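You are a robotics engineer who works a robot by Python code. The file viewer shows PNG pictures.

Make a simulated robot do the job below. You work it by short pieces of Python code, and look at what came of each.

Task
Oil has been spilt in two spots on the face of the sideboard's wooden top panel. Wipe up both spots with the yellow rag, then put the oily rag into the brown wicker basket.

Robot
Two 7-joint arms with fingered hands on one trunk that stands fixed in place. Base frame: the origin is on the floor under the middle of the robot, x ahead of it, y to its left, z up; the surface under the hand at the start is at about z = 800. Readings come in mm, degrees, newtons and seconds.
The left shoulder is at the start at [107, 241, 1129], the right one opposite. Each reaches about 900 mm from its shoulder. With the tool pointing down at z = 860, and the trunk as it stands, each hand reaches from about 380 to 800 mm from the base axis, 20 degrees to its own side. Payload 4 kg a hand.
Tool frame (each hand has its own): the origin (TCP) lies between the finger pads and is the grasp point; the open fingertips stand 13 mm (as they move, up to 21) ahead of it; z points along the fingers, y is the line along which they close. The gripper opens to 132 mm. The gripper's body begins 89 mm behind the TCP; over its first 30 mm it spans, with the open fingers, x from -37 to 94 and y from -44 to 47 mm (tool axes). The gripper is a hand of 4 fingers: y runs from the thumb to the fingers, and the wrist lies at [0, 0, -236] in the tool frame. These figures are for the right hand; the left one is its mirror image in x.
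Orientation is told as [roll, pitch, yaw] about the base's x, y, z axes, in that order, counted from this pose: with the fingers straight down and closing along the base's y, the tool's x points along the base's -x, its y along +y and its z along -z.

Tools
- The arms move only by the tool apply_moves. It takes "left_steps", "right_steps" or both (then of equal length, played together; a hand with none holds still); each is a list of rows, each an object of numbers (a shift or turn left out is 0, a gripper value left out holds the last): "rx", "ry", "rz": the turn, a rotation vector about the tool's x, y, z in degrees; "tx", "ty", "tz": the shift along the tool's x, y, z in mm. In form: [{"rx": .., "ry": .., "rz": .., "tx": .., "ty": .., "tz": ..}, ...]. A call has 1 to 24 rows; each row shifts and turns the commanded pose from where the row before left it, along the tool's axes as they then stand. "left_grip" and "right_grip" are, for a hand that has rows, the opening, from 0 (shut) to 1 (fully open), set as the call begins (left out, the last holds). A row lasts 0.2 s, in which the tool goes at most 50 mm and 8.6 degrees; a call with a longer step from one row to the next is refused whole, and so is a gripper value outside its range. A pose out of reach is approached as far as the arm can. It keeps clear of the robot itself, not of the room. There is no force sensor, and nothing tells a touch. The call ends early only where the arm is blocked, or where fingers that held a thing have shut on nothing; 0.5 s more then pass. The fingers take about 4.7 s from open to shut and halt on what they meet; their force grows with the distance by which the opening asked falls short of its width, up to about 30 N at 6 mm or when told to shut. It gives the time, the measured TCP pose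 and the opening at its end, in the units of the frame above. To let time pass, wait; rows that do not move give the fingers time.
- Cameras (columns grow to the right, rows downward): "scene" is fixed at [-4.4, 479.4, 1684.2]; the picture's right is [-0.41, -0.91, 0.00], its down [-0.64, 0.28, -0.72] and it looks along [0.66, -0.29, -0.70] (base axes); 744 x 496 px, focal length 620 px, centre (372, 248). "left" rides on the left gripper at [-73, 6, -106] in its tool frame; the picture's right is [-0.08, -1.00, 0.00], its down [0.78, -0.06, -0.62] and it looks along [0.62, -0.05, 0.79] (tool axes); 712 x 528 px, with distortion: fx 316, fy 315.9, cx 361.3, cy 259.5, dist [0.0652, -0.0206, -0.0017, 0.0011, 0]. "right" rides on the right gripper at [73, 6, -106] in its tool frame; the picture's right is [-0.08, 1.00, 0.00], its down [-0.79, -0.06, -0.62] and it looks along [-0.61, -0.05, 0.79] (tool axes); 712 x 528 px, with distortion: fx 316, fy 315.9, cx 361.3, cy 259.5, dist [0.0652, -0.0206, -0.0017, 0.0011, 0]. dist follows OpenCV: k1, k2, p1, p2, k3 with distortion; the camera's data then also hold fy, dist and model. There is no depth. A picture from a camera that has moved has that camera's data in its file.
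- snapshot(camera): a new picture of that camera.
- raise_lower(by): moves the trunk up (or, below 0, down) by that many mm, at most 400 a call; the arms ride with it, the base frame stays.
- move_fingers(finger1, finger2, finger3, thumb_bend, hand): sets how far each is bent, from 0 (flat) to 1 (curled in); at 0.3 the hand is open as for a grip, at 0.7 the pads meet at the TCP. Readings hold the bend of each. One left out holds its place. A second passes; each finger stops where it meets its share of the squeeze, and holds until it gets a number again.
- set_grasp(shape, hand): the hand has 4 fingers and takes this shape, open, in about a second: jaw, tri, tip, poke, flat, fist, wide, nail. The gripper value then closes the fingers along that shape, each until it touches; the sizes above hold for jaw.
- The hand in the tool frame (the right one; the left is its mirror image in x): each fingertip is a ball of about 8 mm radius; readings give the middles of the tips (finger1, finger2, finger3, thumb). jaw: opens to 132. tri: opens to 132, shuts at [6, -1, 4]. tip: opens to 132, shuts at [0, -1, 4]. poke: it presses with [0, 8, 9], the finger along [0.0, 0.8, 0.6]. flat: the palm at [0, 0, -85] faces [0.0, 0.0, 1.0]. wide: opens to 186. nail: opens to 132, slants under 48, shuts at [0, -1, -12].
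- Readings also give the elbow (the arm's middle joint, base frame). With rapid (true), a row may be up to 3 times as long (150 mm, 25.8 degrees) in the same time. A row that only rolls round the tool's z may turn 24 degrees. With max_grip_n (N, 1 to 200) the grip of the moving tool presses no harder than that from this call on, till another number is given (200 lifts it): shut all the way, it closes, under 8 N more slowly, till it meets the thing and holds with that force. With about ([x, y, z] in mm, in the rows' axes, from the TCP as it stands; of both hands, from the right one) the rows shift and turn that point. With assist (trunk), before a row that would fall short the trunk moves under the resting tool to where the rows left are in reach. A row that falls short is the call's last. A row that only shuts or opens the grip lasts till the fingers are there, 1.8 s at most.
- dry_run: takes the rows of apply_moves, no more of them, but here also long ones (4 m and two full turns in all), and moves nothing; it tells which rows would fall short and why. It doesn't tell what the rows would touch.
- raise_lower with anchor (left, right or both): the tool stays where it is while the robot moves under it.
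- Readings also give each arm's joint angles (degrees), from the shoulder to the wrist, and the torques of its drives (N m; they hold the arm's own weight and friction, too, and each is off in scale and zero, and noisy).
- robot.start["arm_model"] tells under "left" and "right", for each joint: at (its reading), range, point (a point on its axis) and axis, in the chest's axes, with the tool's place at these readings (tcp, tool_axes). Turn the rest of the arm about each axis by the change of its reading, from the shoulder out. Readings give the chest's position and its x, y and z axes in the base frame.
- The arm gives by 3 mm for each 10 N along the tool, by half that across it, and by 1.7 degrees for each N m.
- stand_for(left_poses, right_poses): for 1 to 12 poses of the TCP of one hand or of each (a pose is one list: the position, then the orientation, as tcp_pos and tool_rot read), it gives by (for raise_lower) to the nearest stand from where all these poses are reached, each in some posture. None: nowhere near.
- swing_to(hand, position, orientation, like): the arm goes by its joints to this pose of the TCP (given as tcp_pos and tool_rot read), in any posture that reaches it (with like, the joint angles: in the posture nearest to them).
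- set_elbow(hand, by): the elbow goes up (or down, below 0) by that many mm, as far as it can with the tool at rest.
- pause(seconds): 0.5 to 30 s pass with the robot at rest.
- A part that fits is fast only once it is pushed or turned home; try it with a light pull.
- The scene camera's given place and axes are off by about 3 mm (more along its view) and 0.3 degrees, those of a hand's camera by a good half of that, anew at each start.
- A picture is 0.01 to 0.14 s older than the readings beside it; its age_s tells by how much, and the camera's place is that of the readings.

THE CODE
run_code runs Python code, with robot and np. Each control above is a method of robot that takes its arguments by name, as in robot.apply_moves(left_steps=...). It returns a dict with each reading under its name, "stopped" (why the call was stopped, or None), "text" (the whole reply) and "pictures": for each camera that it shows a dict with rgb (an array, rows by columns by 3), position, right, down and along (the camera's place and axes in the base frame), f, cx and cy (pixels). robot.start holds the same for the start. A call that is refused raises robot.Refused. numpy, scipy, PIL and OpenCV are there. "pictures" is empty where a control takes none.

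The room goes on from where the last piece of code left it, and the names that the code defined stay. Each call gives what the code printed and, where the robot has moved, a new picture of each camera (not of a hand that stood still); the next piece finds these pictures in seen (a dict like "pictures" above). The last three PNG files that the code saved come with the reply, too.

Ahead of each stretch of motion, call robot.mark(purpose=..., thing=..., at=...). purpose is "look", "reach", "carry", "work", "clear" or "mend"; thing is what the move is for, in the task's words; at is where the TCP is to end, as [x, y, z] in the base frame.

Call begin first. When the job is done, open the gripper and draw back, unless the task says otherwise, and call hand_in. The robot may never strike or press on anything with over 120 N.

Request:
begin()

```text
The code runs in /workdir/runs/start0.
time_s: 0.0
left_tcp_pos: [438.1, 431.3, 1199.8]
left_tool_rot: [-0.1, -0.1, 0.0]
left_opening: 131.8
left_shape: jaw
left_bend: [0.3, 0.3, 0.3, 0.3]
left_fingertips: [[-22.9, 73.6, 5.9], [-0.2, 74.3, 4.6], [22.7, 74.1, 4.6], [-0.7, -76.2, 3.2]]
left_joint angles: [169.6, -15.8, -58.2, 95.1, 28.0, -85.7, 32.7]
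left_joint torques: [12.36, -1.14, -3.57, -5.71, -0.01, -0.02, -0.07]
left_elbow: [256.1, 172.3, 1432.0]
right_tcp_pos: [531.4, -81.8, 1108.2]
right_tool_rot: [0.0, 0.0, 0.1]
right_opening: 132.0
right_shape: jaw
right_bend: [0.3, 0.3, 0.3, 0.3]
right_fingertips: [[22.9, 73.4, 5.0], [-0.6, 74.2, 5.0], [-23.2, 74.2, 5.9], [0.5, -75.0, 4.1]]
right_joint angles: [161.2, 12.5, 44.6, 92.0, 148.8, 74.1, 135.9]
right_joint torques: [13.26, 0.77, 3.63, -4.46, 0.14, -0.04, 0.11]
right_elbow: [303.1, -295.3, 1408.1]
trunk travel left (down, up): [-144.0, 207.0]
chest position: [88.3, 0.6, 1132.5]
chest axes: [[0.975, 0.0, -0.222], [0.0, 1.0, 0.0], [0.222, 0.0, 0.975]]
at 0 s; pictures: scene, right, left
```

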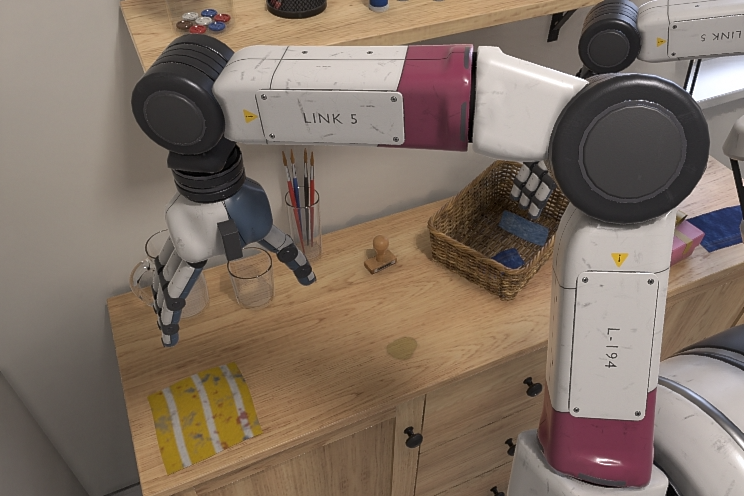

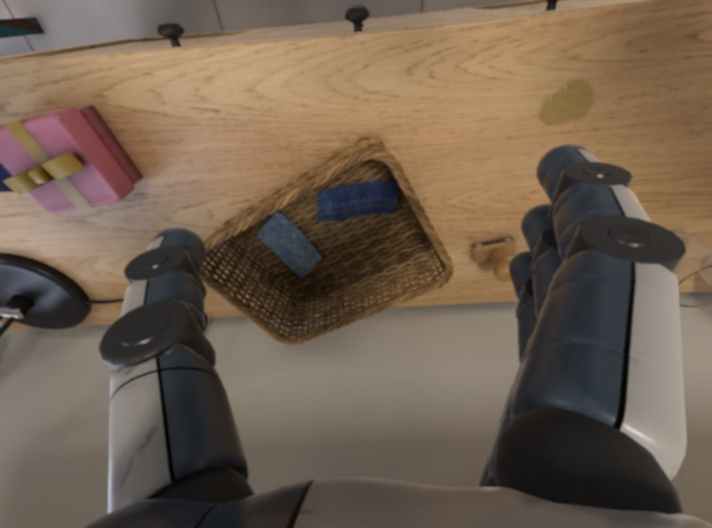

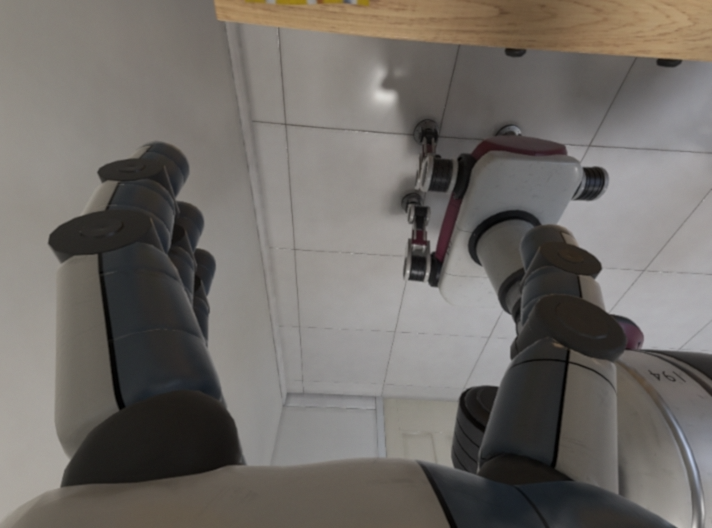

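```python
import json
from PIL import Image
S=robot.start
for k,v in S.items():
    if k not in('pictures','text'): print(k,v)
for c,p in S['pictures'].items():
    print(c,{k:v for k,v in p.items() if k!='rgb'})
    im=Image.fromarray(p['rgb']); im.resize((im.width*2,im.height*2),Image.LANCZOS).save(f's0_{c}.png')
```

```text
stopped None
time_s 0.0
left_tcp_pos [438.1, 431.3, 1199.8]
left_tool_rot [-0.1, -0.1, 0.0]
left_opening 131.8
left_shape jaw
left_bend [0.3, 0.3, 0.3, 0.3]
left_fingertips [[-22.9, 73.6, 5.9], [-0.2, 74.3, 4.6], [22.7, 74.1, 4.6], [-0.7, -76.2, 3.2]]
left_joint angles [169.6, -15.8, -58.2, 95.1, 28.0, -85.7, 32.7]
left_joint torques [12.36, -1.14, -3.57, -5.71, -0.01, -0.02, -0.07]
left_elbow [256.1, 172.3, 1432.0]
right_tcp_pos [531.4, -81.8, 1108.2]
right_tool_rot [0.0, 0.0, 0.1]
right_opening 132.0
right_shape jaw
right_bend [0.3, 0.3, 0.3, 0.3]
right_fingertips [[22.9, 73.4, 5.0], [-0.6, 74.2, 5.0], [-23.2, 74.2, 5.9], [0.5, -75.0, 4.1]]
right_joint angles [161.2, 12.5, 44.6, 92.0, 148.8, 74.1, 135.9]
right_joint torques [13.26, 0.77, 3.63, -4.46, 0.14, -0.04, 0.11]
right_elbow [303.1, -295.3, 1408.1]
trunk travel left (down, up) [-144.0, 207.0]
chest position [88.3, 0.6, 1132.5]
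chest axes [[0.975, 0.0, -0.222], [0.0, 1.0, 0.0], [0.222, 0.0, 0.975]]
arm_model {'left': {'at': [169.6, -15.79, -58.17, 95.15, 27.98, -85.65, 32.71], 'range': [[-66.0, 170.0], [-23.0, 147.0], [-147.0, 147.0], [2.0, 144.0], [-164.0, 164.0], [-115.0, 115.0], [-172.0, 172.0]], 'point': [[20.0, 170.2, 0.0], [20.0, 241.2, 0.0], [37.9, 213.2, 97.4], [96.7, 172.6, 328.8], [158.5, 251.7, 362.6], [275.4, 432.3, 372.7], [287.7, 432.3, 319.1]], 'axis': [[0.0, -1.0, 0.0], [-0.9836, 0.0, 0.1806], [-0.1738, 0.2722, -0.9464], [-0.8097, 0.5075, 0.2946], [-0.5426, -0.8387, -0.0467], [0.8199, -0.5409, 0.1876], [-0.2232, -0.0003, 0.9748]], 'slides': [False, False, False, False, False, False, False], 'tcp': [328.2, 432.4, 142.3], 'tool_axes': [[-0.9748, 0.0006, -0.2232], [0.0005, 1.0, 0.0004], [0.2232, 0.0003, -0.9748]]}, 'right': {'at': [161.15, 12.48, 44.57, 92.01, 148.77, 74.08, 135.92], 'range': [[-66.0, 170.0], [-23.0, 147.0], [-147.0, 147.0], [2.0, 144.0], [-164.0, 164.0], [-115.0, 115.0], [-172.0, 172.0]], 'point': [[20.0, -170.2, 0.0], [20.0, -241.2, 0.0], [52.5, -263.4, 95.1], [150.3, -294.5, 314.5], [232.8, -230.1, 330.4], [386.1, -81.0, 304.8], [398.3, -81.0, 251.1]], 'axis': [[0.0, -1.0, 0.0], [0.9464, 0.0, -0.3231], [0.3154, -0.216, 0.924], [-0.6144, 0.6956, 0.3724], [0.7117, 0.6923, -0.119], [-0.702, 0.6943, -0.1589], [0.2215, 0.0008, -0.9752]], 'slides': [False, False, False, False, False, False, False], 'tcp': [438.4, -80.8, 74.3], 'tool_axes': [[-0.9752, -0.0019, -0.2215], [-0.002, 1.0, 0.0004], [0.2215, 0.0008, -0.9752]]}}
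scene {'position': array([  -4.4,  479.4, 1684.2]), 'right': array([-0.4088, -0.9126,  0.    ]), 'down': array([-0.6353,  0.2845, -0.718 ]), 'along': array([ 0.6552, -0.2935, -0.6961]), 'f': 619.7, 'cx': 372.0, 'cy': 248.0, 'age_s': 0.038}
right {'position': array([ 458.4,  -74.6, 1214. ]), 'right': array([7.510e-02, 9.971e-01, 4.000e-04]), 'down': array([ 0.7854, -0.0593,  0.6161]), 'along': array([ 0.6144, -0.046 , -0.7877]), 'f': 316.0, 'cx': 361.3, 'cy': 259.5, 'fy': 315.9, 'dist': array([ 0.0652, -0.0206, -0.0017,  0.0011,  0.    ]), 'model': 'radial', 'age_s': 0.017}
left {'position': array([ 512.3,  438.5, 1305.9]), 'right': array([ 7.610e-02, -9.971e-01, -6.000e-04]), 'down': array([-0.7851, -0.0603,  0.6165]), 'along': array([-0.6148, -0.0466, -0.7873]), 'f': 316.0, 'cx': 361.3, 'cy': 259.5, 'fy': 315.9, 'dist': array([ 0.0652, -0.0206, -0.0017,  0.0011,  0.    ]), 'model': 'radial', 'age_s': 0.038}
at 0 s; pictures: s0_scene.png, s0_right.png, s0_left.png
```

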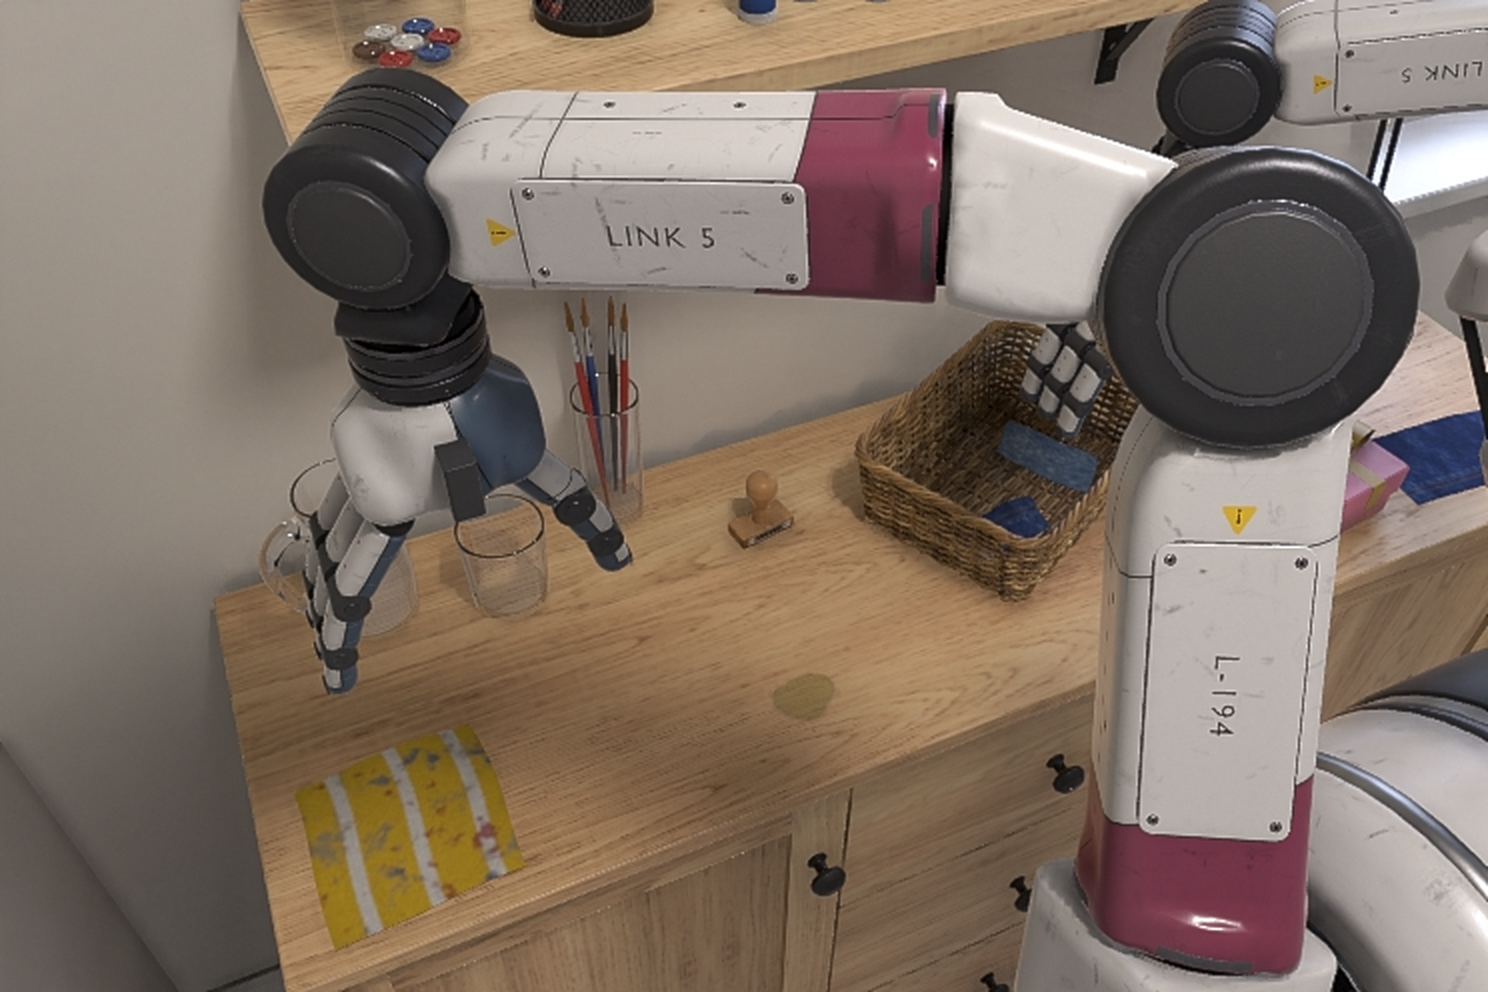

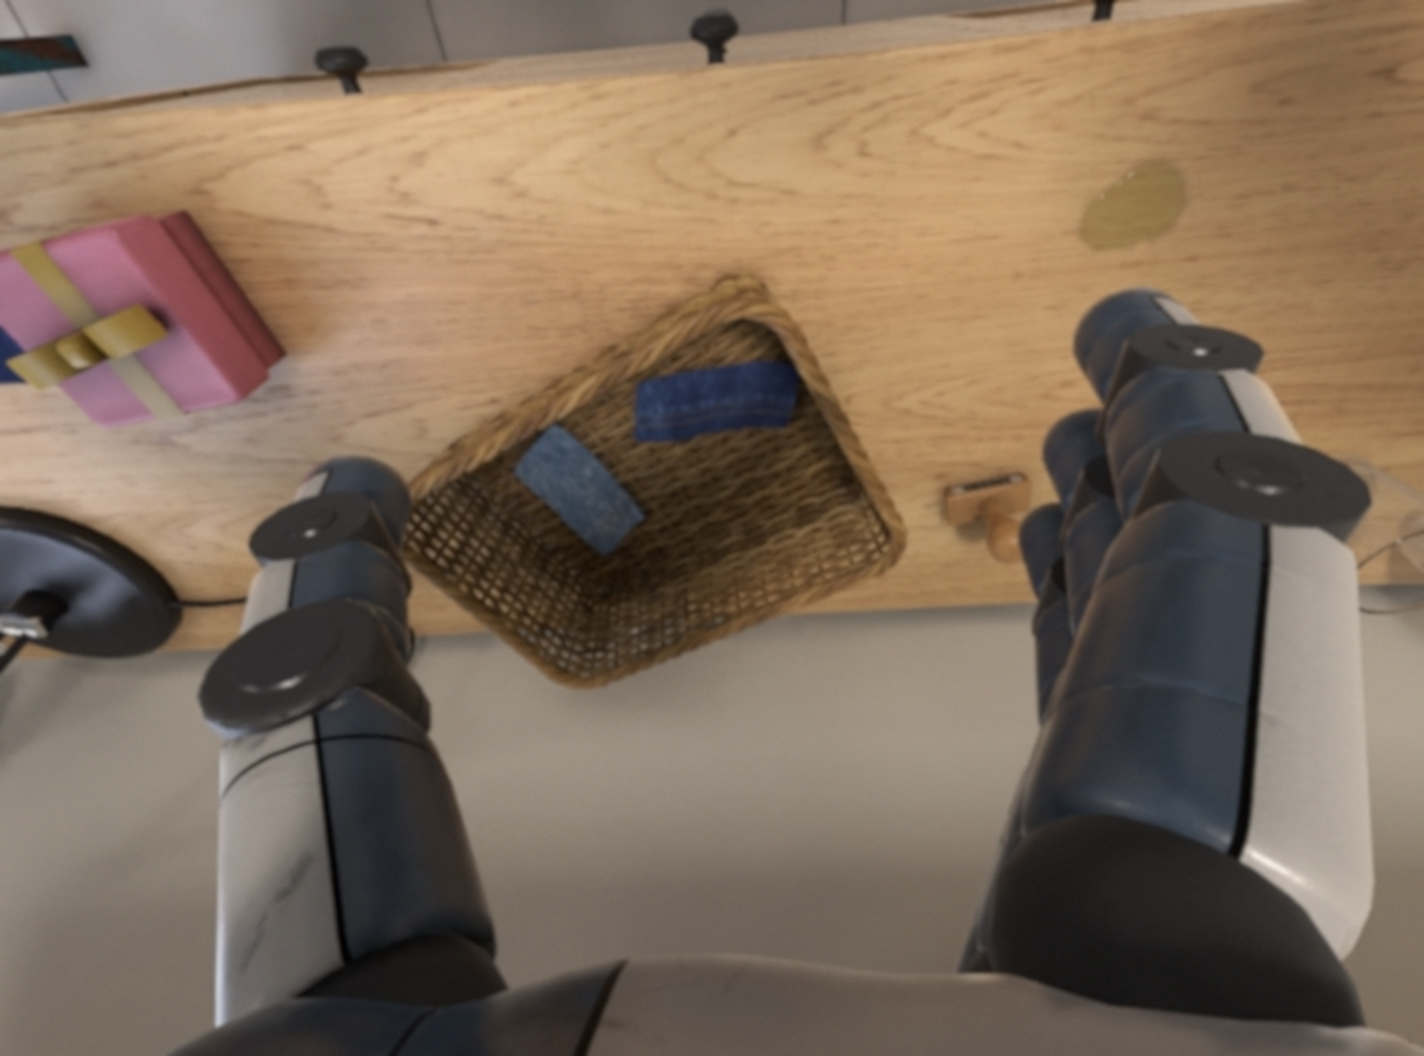

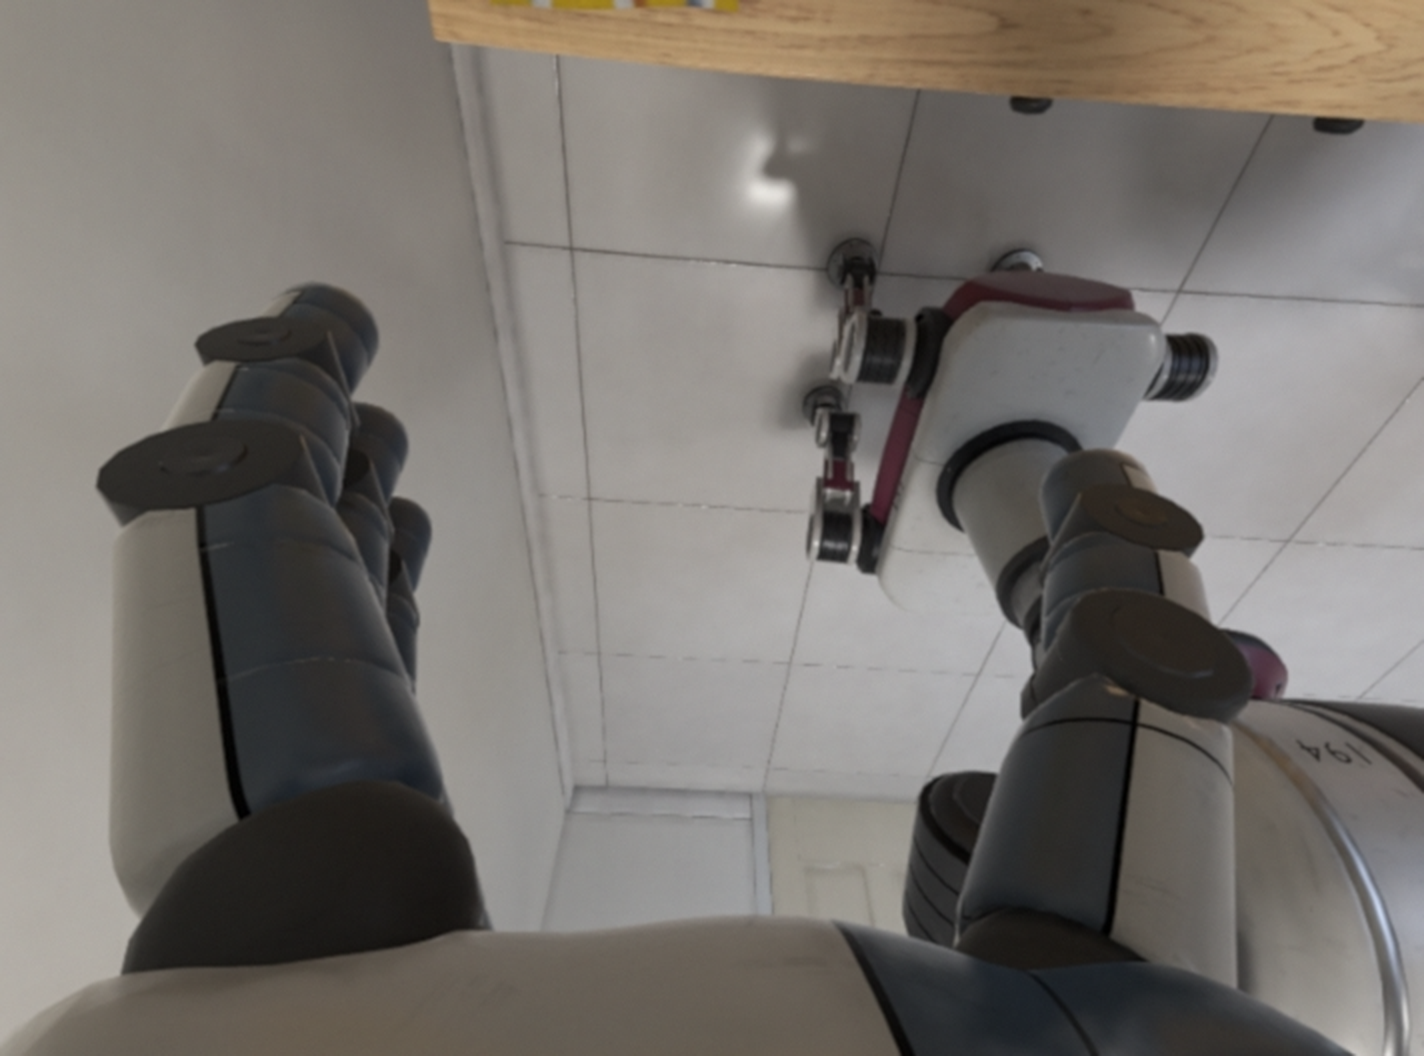

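```python
import cv2
from scipy.spatial.transform import Rotation as Rot
def ray(p,u,v):
    if 'dist' in p and p.get('dist') is not None:
        K=np.array([[p['f'],0,p['cx']],[0,p['fy'],p['cy']],[0,0,1]])
        x,y=cv2.undistortPointsIter(np.array([[[u,v]]],float),K,np.array(p['dist']),None,None,(3,100,1e-9))[0,0]
    else:
        x=(u-p['cx'])/p['f'];y=(v-p['cy'])/p['f']
    d=np.array(p['right'])*x+np.array(p['down'])*y+np.array(p['along'])
    return np.array(p['position'],float),d/np.linalg.norm(d)
def onz(p,u,v,z):
    o,d=ray(p,u,v);return o+d*(z-o[2])/d[2]
def proj(p,P):
    P=np.atleast_2d(np.array(P,float))-np.array(p['position'])
    X=P@np.array(p['right']);Y=P@np.array(p['down']);Z=P@np.array(p['along'])
    x=X/Z;y=Y/Z
    if 'dist' in p and p.get('dist') is not None:
        k1,k2,p1,p2,k3=p['dist'];r2=x*x+y*y
        bad=r2>2.6
        rad=1+k1*r2+k2*r2*r2
        xd=x*rad+2*p1*x*y+p2*(r2+2*x*x);yd=y*rad+p1*(r2+2*y*y)+2*p2*x*y
        u=p['f']*xd+p['cx'];v=p['fy']*yd+p['cy']
        u[bad]=-1e4
    else:
        u=p['f']*x+p['cx'];v=p['f']*y+p['cy']
    u[Z<=0]=-1e4
    return np.stack([u,v],1)
def tri(obs):
    A=np.zeros((3,3));b=np.zeros(3);rs=[]
    for p,u,v in obs:
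        o,d=ray(p,u,v);M=np.eye(3)-np.outer(d,d);A+=M;b+=M@o;rs.append((o,d))
    P=np.linalg.solve(A,b)
    return P,[round(float(np.linalg.norm(np.cross(P-o,d))),1) for o,d in rs]
def topview(p,z,xr=(300,900),yr=(-700,650),s=1.0,grid=True):
    xs=np.arange(xr[1],xr[0],-1/s);ys=np.arange(yr[1],yr[0],-1/s)
    X,Y=np.meshgrid(xs,ys,indexing='ij')
    uv=proj(p,np.stack([X.ravel(),Y.ravel(),np.full(X.size,z)],1))
    im=cv2.remap(p['rgb'],uv[:,0].reshape(X.shape).astype('f4'),uv[:,1].reshape(X.shape).astype('f4'),cv2.INTER_CUBIC)
    im=np.ascontiguousarray(im)
    if grid:
        st=100 if s<2 else 50
        for x in range(int(np.ceil(xr[0]/st)*st),xr[1],st):
            r=int((xr[1]-x)*s);cv2.line(im,(0,r),(12,r),(255,0,0),1);cv2.putText(im,str(x),(14,r+4),0,0.4,(255,0,0),1)
            for y in range(int(np.ceil(yr[0]/st)*st),yr[1],st):
                c=int((yr[1]-y)*s);cv2.drawMarker(im,(c,r),(255,0,0),cv2.MARKER_CROSS,5)
        for y in range(int(np.ceil(yr[0]/st)*st),yr[1],st):
            c=int((yr[1]-y)*s);cv2.putText(im,str(y),(c-12,12),0,0.4,(255,0,0),1)
    return im
P0=S['pictures']
print('spot',tri([(P0['scene'],402,348),(P0['right'],566.3,102.3)]))
print('corner',tri([(P0['scene'],166.5,474.5),(P0['left'],246,2)]))
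print('rag corner',tri([(P0['scene'],262.5,432.5),(P0['left'],369,6)]))
print('stamp',tri([(P0['scene'],371.5,274),(P0['right'],513,237)]))
Image.fromarray(topview(P0['scene'],800)).save('t_scene.png')
Image.fromarray(topview(P0['right'],800)).save('t_right.png')
Image.fromarray(topview(P0['left'],800)).save('t_left.png')
```

```text
spot (array([571.69257716, 160.40342873, 798.99012203]), [4.4, 4.4])
corner (array([502.84584179, 578.98830668, 811.33866174]), [3.5, 3.5])
rag corner (array([510.56340504, 431.78043534, 813.59376354]), [2.1, 2.1])
stamp (array([755.63895094, 138.92090656, 803.05393716]), [2.3, 2.3])
at 0 s; pictures: t_scene.png, t_right.png, t_left.png
```

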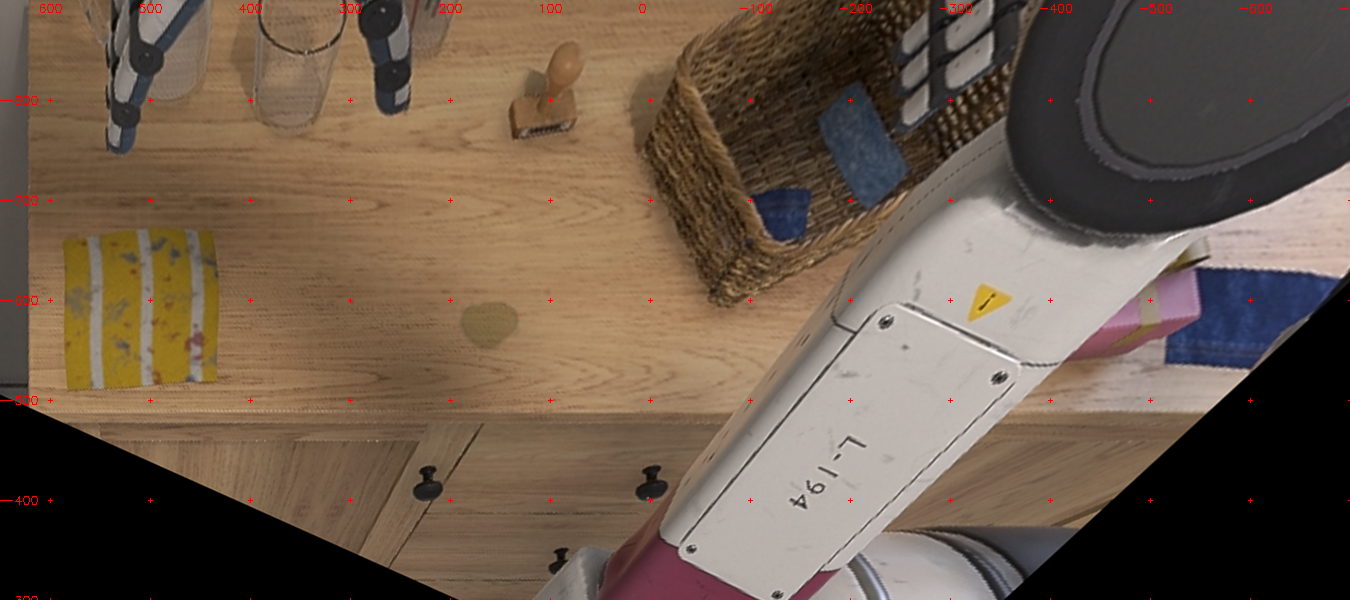

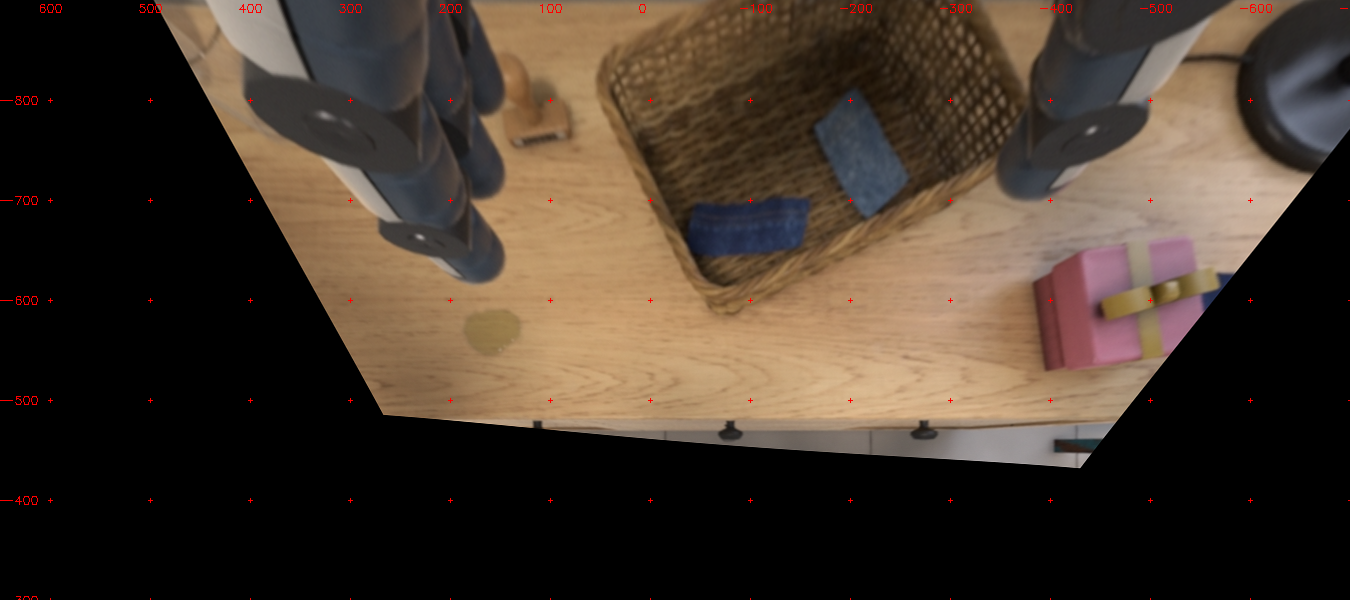

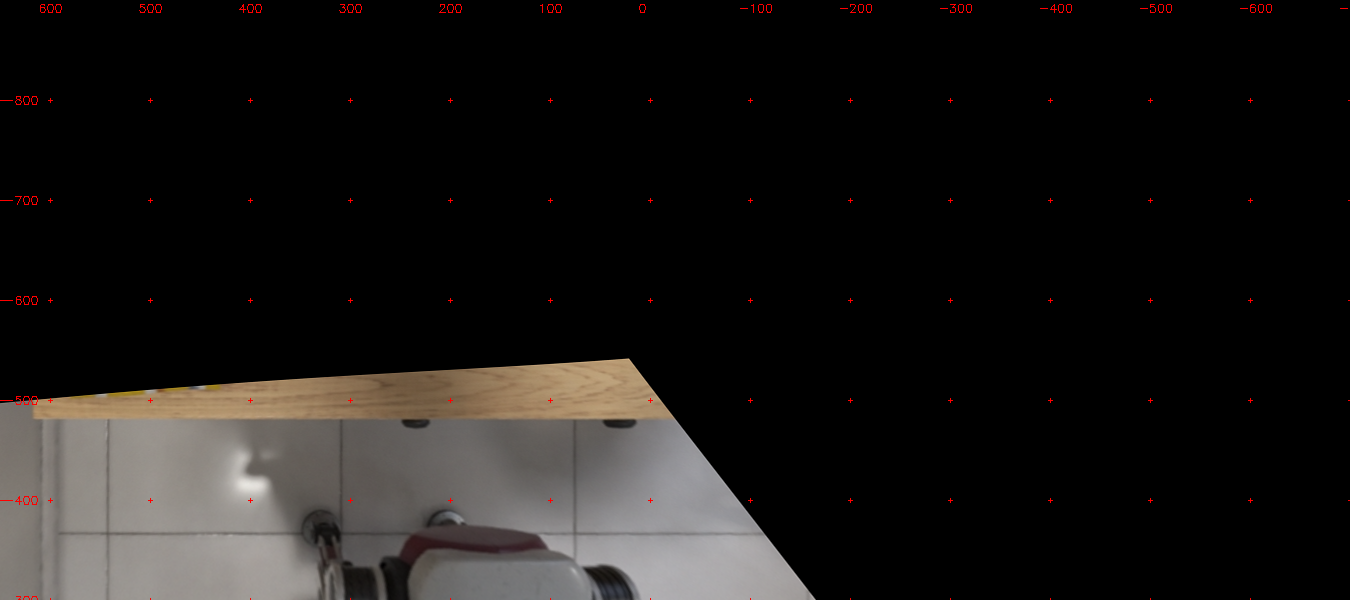

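```python
def avg(cam,n=6):
    ps=[robot.snapshot(camera=cam)['pictures'][cam] for i in range(n)]
    p=dict(ps[-1]);p['rgb']=np.mean([q['rgb'].astype(float) for q in ps],0).round().astype('u1');return p
A0={c:avg(c) for c in('scene','right')}
Image.fromarray(topview(A0['scene'],803,xr=(400,1000),yr=(-1100,700),s=0.9)).save('t_scene.png')
def crop(p,box,k,name):
    im=Image.fromarray(p['rgb']).crop(box);im.resize((im.width*k,im.height*k),Image.BICUBIC).save(name)
crop(A0['scene'],(90,180,560,496),3,'c1.png')
crop(A0['scene'],(600,60,744,330),4,'c2.png')
```

```text
at 0 s; pictures: t_scene.png, c1.png, c2.png
```

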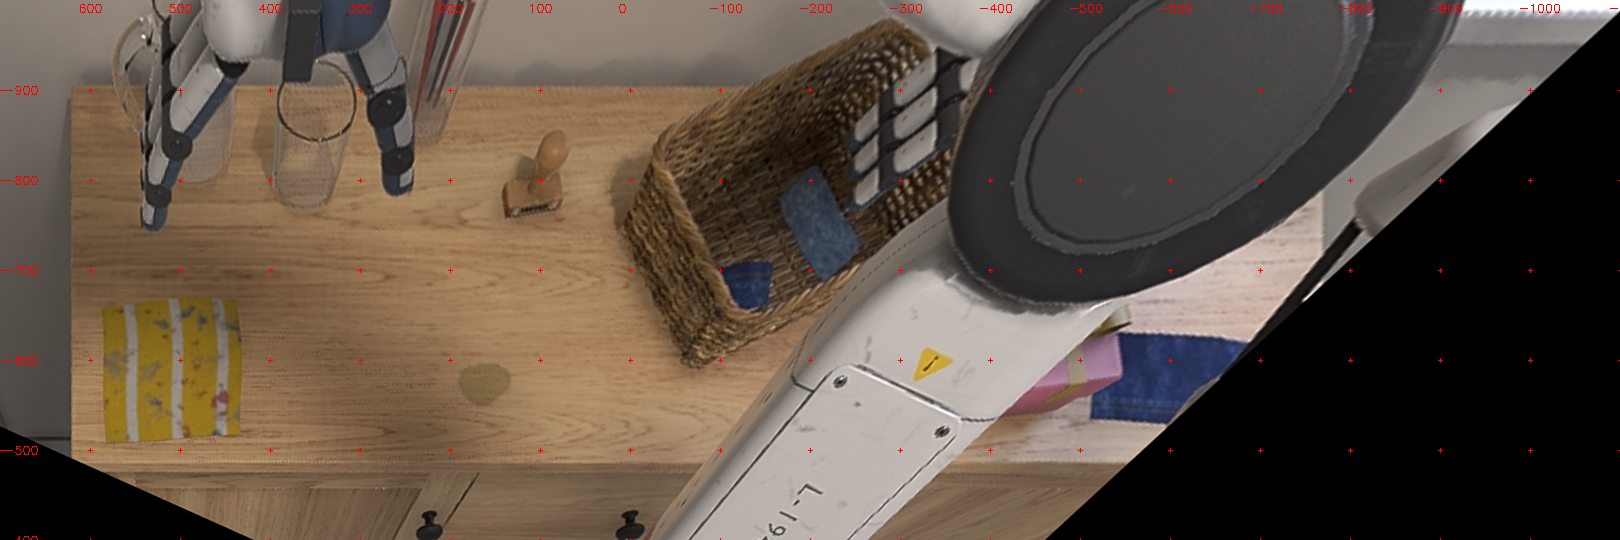

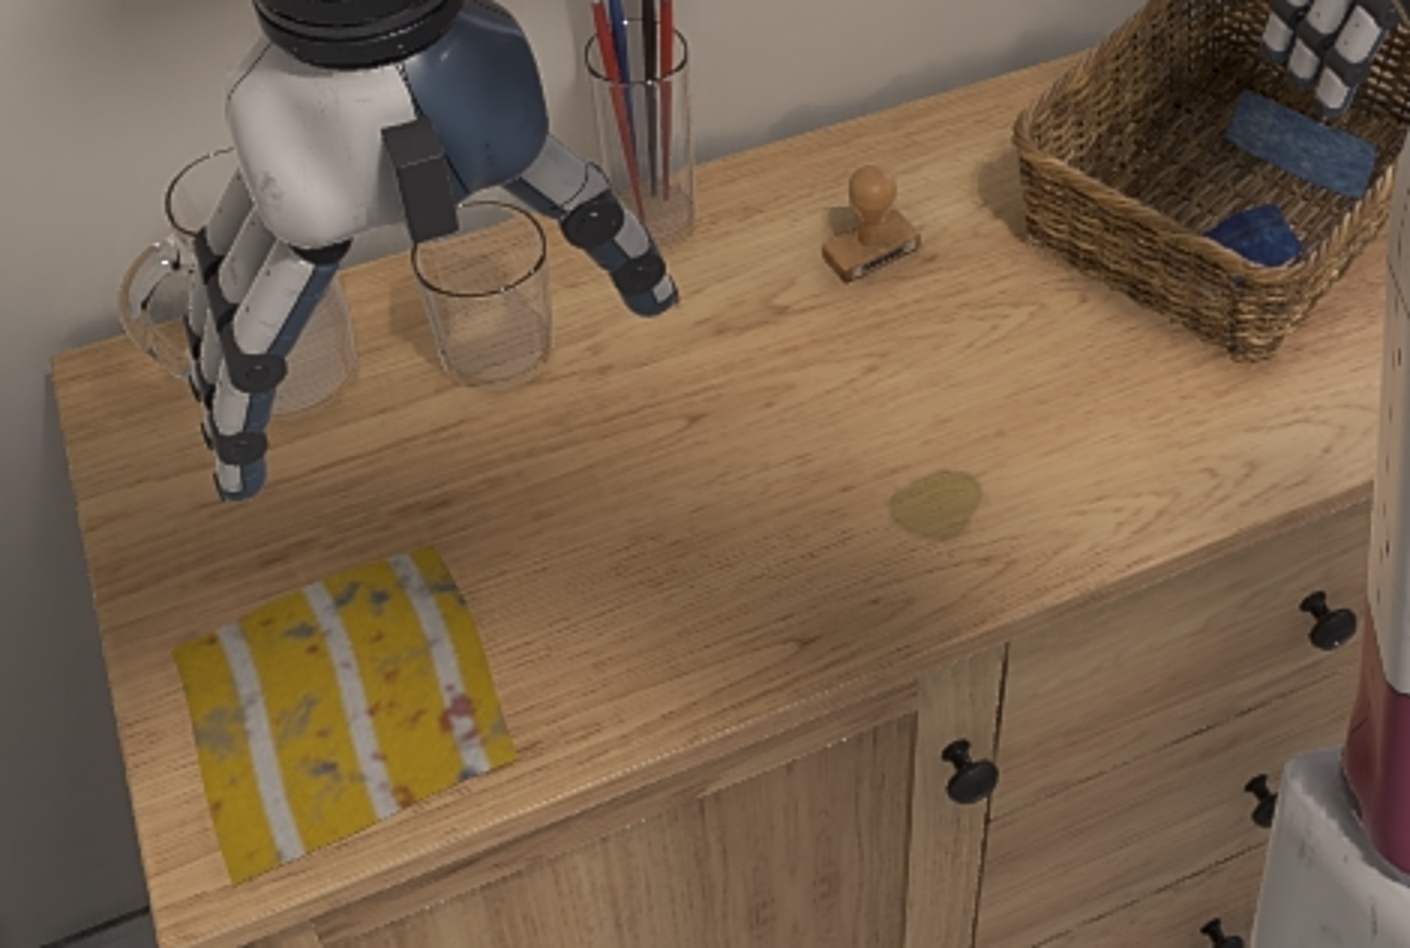

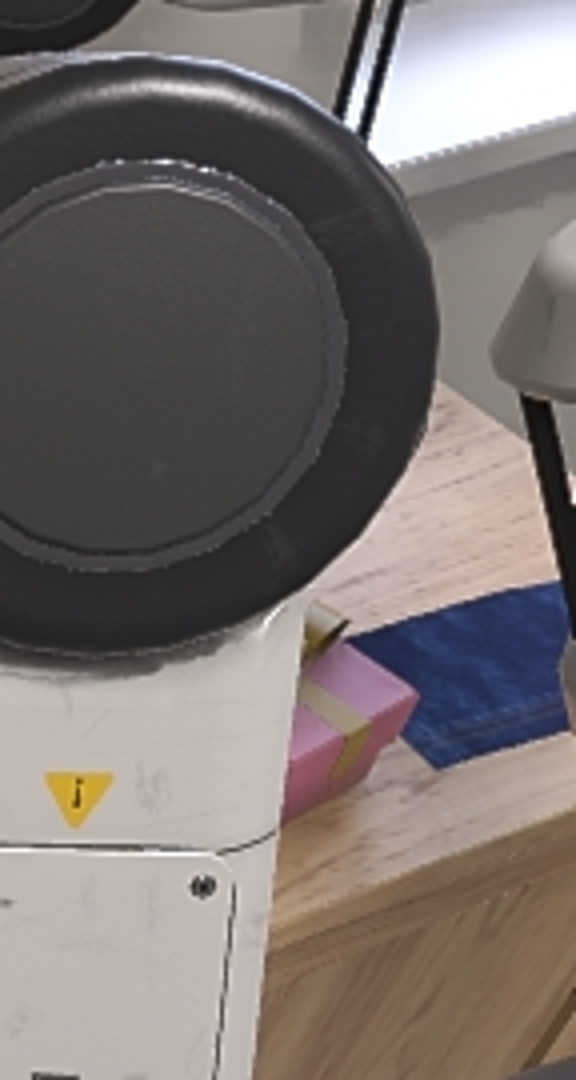

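```python
sc=A0['scene'];rc=A0['right']
def onx(p,u,v,x):
    o,d=ray(p,u,v);return o+d*(x-o[0])/d[0]
np.set_printoptions(precision=1,suppress=True)
for x in(905,925):
    c=onx(sc,120,4,x);print('shelf rear corner',c,'front edge',onz(sc,300,38,c[2]),onz(sc,480,11,c[2]),'bracket',onx(sc,551,41,x))
print('rag',[onz(sc,u,v,805) for u,v in[(148,396),(235,362),(262,433),(167.5,475)]])
print('basket near',tri([(sc,512,274),(rc,370,142)]))
print('basket left',tri([(sc,430,224),(rc,450,270)]))
print('basket far',tri([(sc,503,163),(rc,290,340)]))
crop(sc,(410,140,590,320),6,'c1.png')
crop(rc,(170,110,530,370),4,'c2.png')
crop(sc,(130,345,280,490),7,'c3.png')
```

```text
shelf rear corner [ 905.   450.2 1333.4] front edge [ 706.9  259.4 1333.4] [ 683.9   12.2 1333.4] bracket [ 905.  -312.  1130.5]
shelf rear corner [ 925.   449.6 1325.7] front edge [ 722.5  254.6 1325.7] [ 699.     1.9 1325.7] bracket [ 925.  -329.5 1118.3]
rag [array([655.6, 585.1, 805. ]), array([663. , 437.6, 805. ]), array([515.2, 434.4, 805. ]), array([506.6, 582. , 805. ])]
basket near (array([578.9, -67.2, 876.6]), [12.8, 12.8])
basket left (array([741. ,  22.5, 897.3]), [7.2, 7.2])
basket far (array([ 871.7, -222.3,  886.2]), [0.1, 0.1])
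at 0 s; pictures: c1.png, c2.png, c3.png
```

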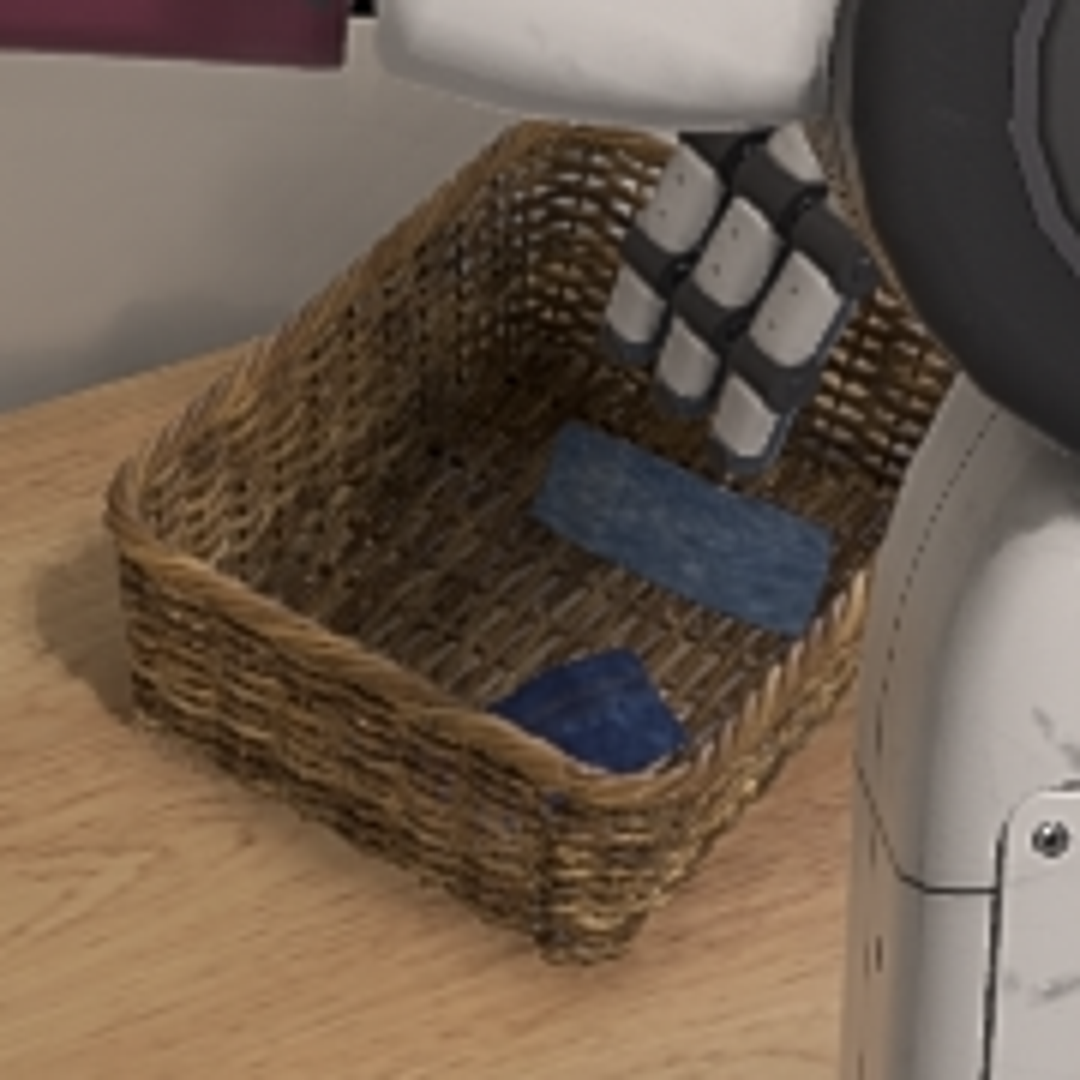

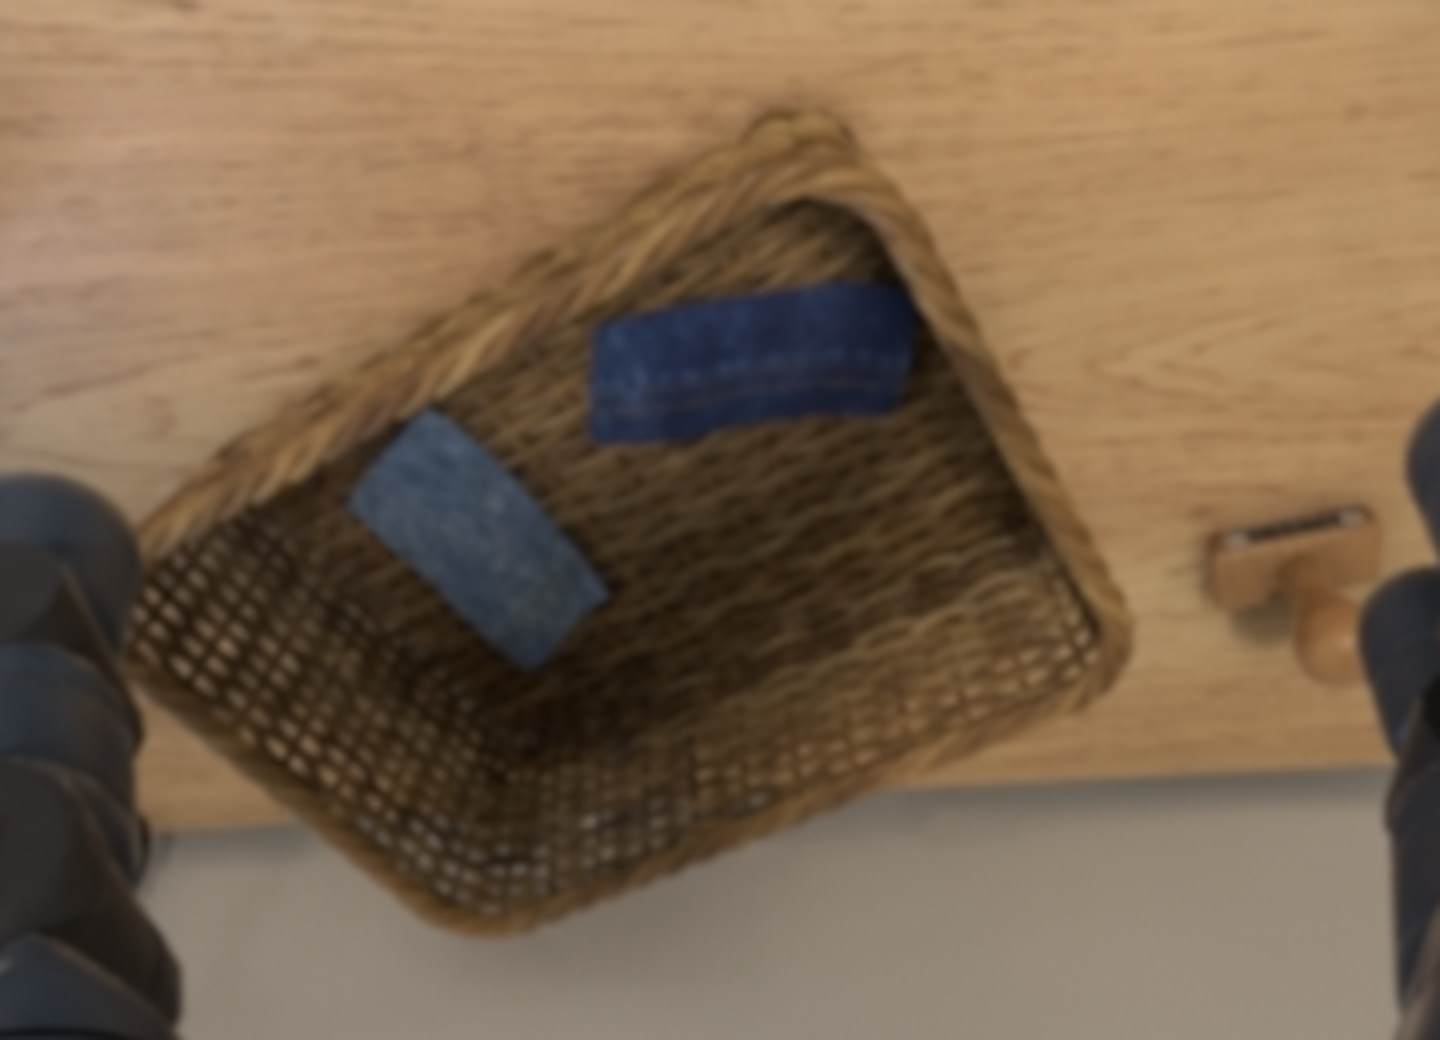

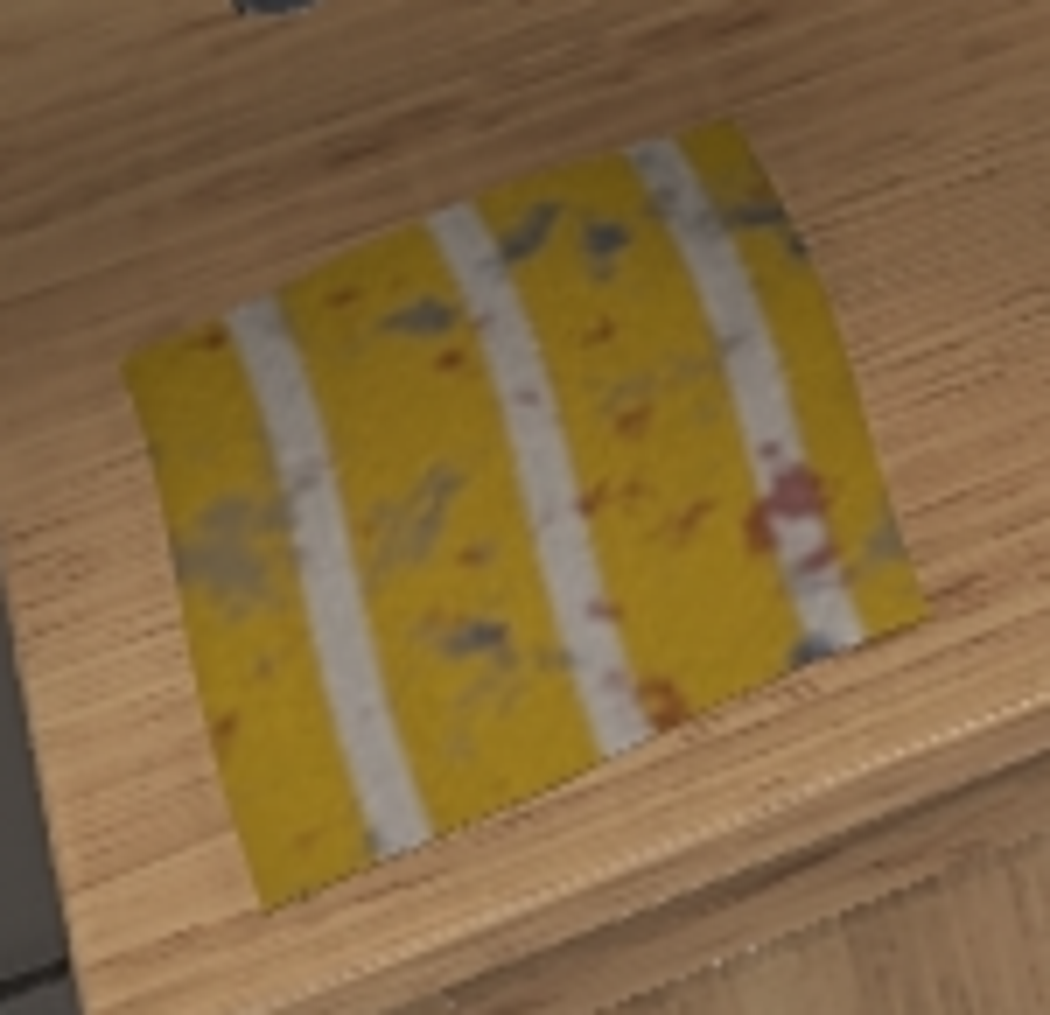

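```python
R0=np.diag([-1.,1,-1])
def RM(rpy): return Rot.from_euler('xyz',rpy,degrees=True).as_matrix()@R0
def RPY(R): return Rot.from_matrix(R@R0.T).as_euler('xyz',degrees=True)
cmd={h:(np.array(S[h+'_tcp_pos'],float),RM(S[h+'_tool_rot'])) for h in('left','right')}
last=S
def rows_from(h,poses):
    p,R=cmd[h];rows=[]
    for q,Q in poses:
        t=R.T@(np.array(q)-p);r=Rot.from_matrix(R.T@Q).as_rotvec(degrees=True)
        rows.append(dict(tx=float(t[0]),ty=float(t[1]),tz=float(t[2]),rx=float(r[0]),ry=float(r[1]),rz=float(r[2])))
        p,R=np.array(q,float),Q
    return rows
def curve(h,pts,rpy=None,n=10,start=None):
    # Bezier through control points, eased at both ends
    p,R=start or cmd[h];C=np.array([p]+[np.array(q,float) for q in pts]);Q=R if rpy is None else RM(rpy)
    def bz(t):
        c=C.copy()
        while len(c)>1:c=c[:-1]*(1-t)+c[1:]*t
        return c[0]
    T=np.linspace(0,1,400);B=np.array([bz(t) for t in T]);L=np.r_[0,np.cumsum(np.linalg.norm(np.diff(B,axis=0),axis=1))]
    w=np.minimum(1,np.minimum(np.arange(n)+1,n-np.arange(n))/2.5);s=np.cumsum(w)/w.sum()
    rv=Rot.from_matrix(R.T@Q).as_rotvec()
    return [(bz(np.interp(a*L[-1],L,T)),R@Rot.from_rotvec(rv*a).as_matrix()) for a in s]
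def show(r,h='left'):
    print('t',r['time_s'],'stopped',r['stopped'],'cmd',cmd[h][0],RPY(cmd[h][1]))
    for k in('tcp_pos','tool_rot','opening','bend','fingertips','joint angles','joint torques','elbow'):print(' ',k,r[h+'_'+k])
    print('  chest',r['chest position'])
def go(left=None,right=None,**kw):
    global last
    a={}
    if left:a['left_steps']=rows_from('left',left)
    if right:a['right_steps']=rows_from('right',right)
    r=robot.apply_moves(**a,**kw);last=r
    if left:cmd['left']=(np.array(left[-1][0],float),left[-1][1]);show(r,'left')
    if right:cmd['right']=(np.array(right[-1][0],float),right[-1][1]);show(r,'right')
    if r['stopped']:print(r['text'])
    return r
def fk(h,q,r=None):
    r=r or last;m=S['arm_model'][h];R=np.eye(3);t=np.zeros(3);pts=[];axs=[]
    for i in range(7):
        p=np.array(m['point'][i]);a=np.array(m['axis'][i]);a=a/np.linalg.norm(a)
        pts.append(R@p+t);axs.append(R@a)
        Ri=Rot.from_rotvec(a*np.radians(q[i]-m['at'][i])).as_matrix()
        t=R@(p-Ri@p)+t;R=R@Ri
    C=np.array(r['chest axes']).T;c=np.array(r['chest position'])
    return C@(R@np.array(m['tcp'])+t)+c,C@R@np.array(m['tool_axes']).T,np.array(pts)@C.T+c,np.array(axs)@C.T
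path=curve('left',[[583,508,1040],[583,508,890]],[0,0,0],n=11)
d=robot.dry_run(left_steps=rows_from('left',path+[([583,508,815],RM([0,0,0])),([572,160,815],RM([0,0,0])),([572,160,1020],RM([0,0,0])),([715,-120,1020],RM([0,0,0]))]))
print(d['text'])
```

```text
left hand would fall short: row 13, 15 (row 13: the arm would meet the robot's body; short by 72.0 mm and 0.0 degrees; no clear posture reaches the last pose from here; it does with the tool turned by [-21.0, -21.0, 0.0] degrees about the base axes; with assist the robot looks for a place from which the rows are in reach)
left fingertips at the last pose, as now bent (base frame): [[739.0, -45.0, 1013.0], [716.0, -45.0, 1013.0], [693.0, -45.0, 1013.0], [716.0, -195.0, 1014.0]]
at 0 s; pictures: scene
```

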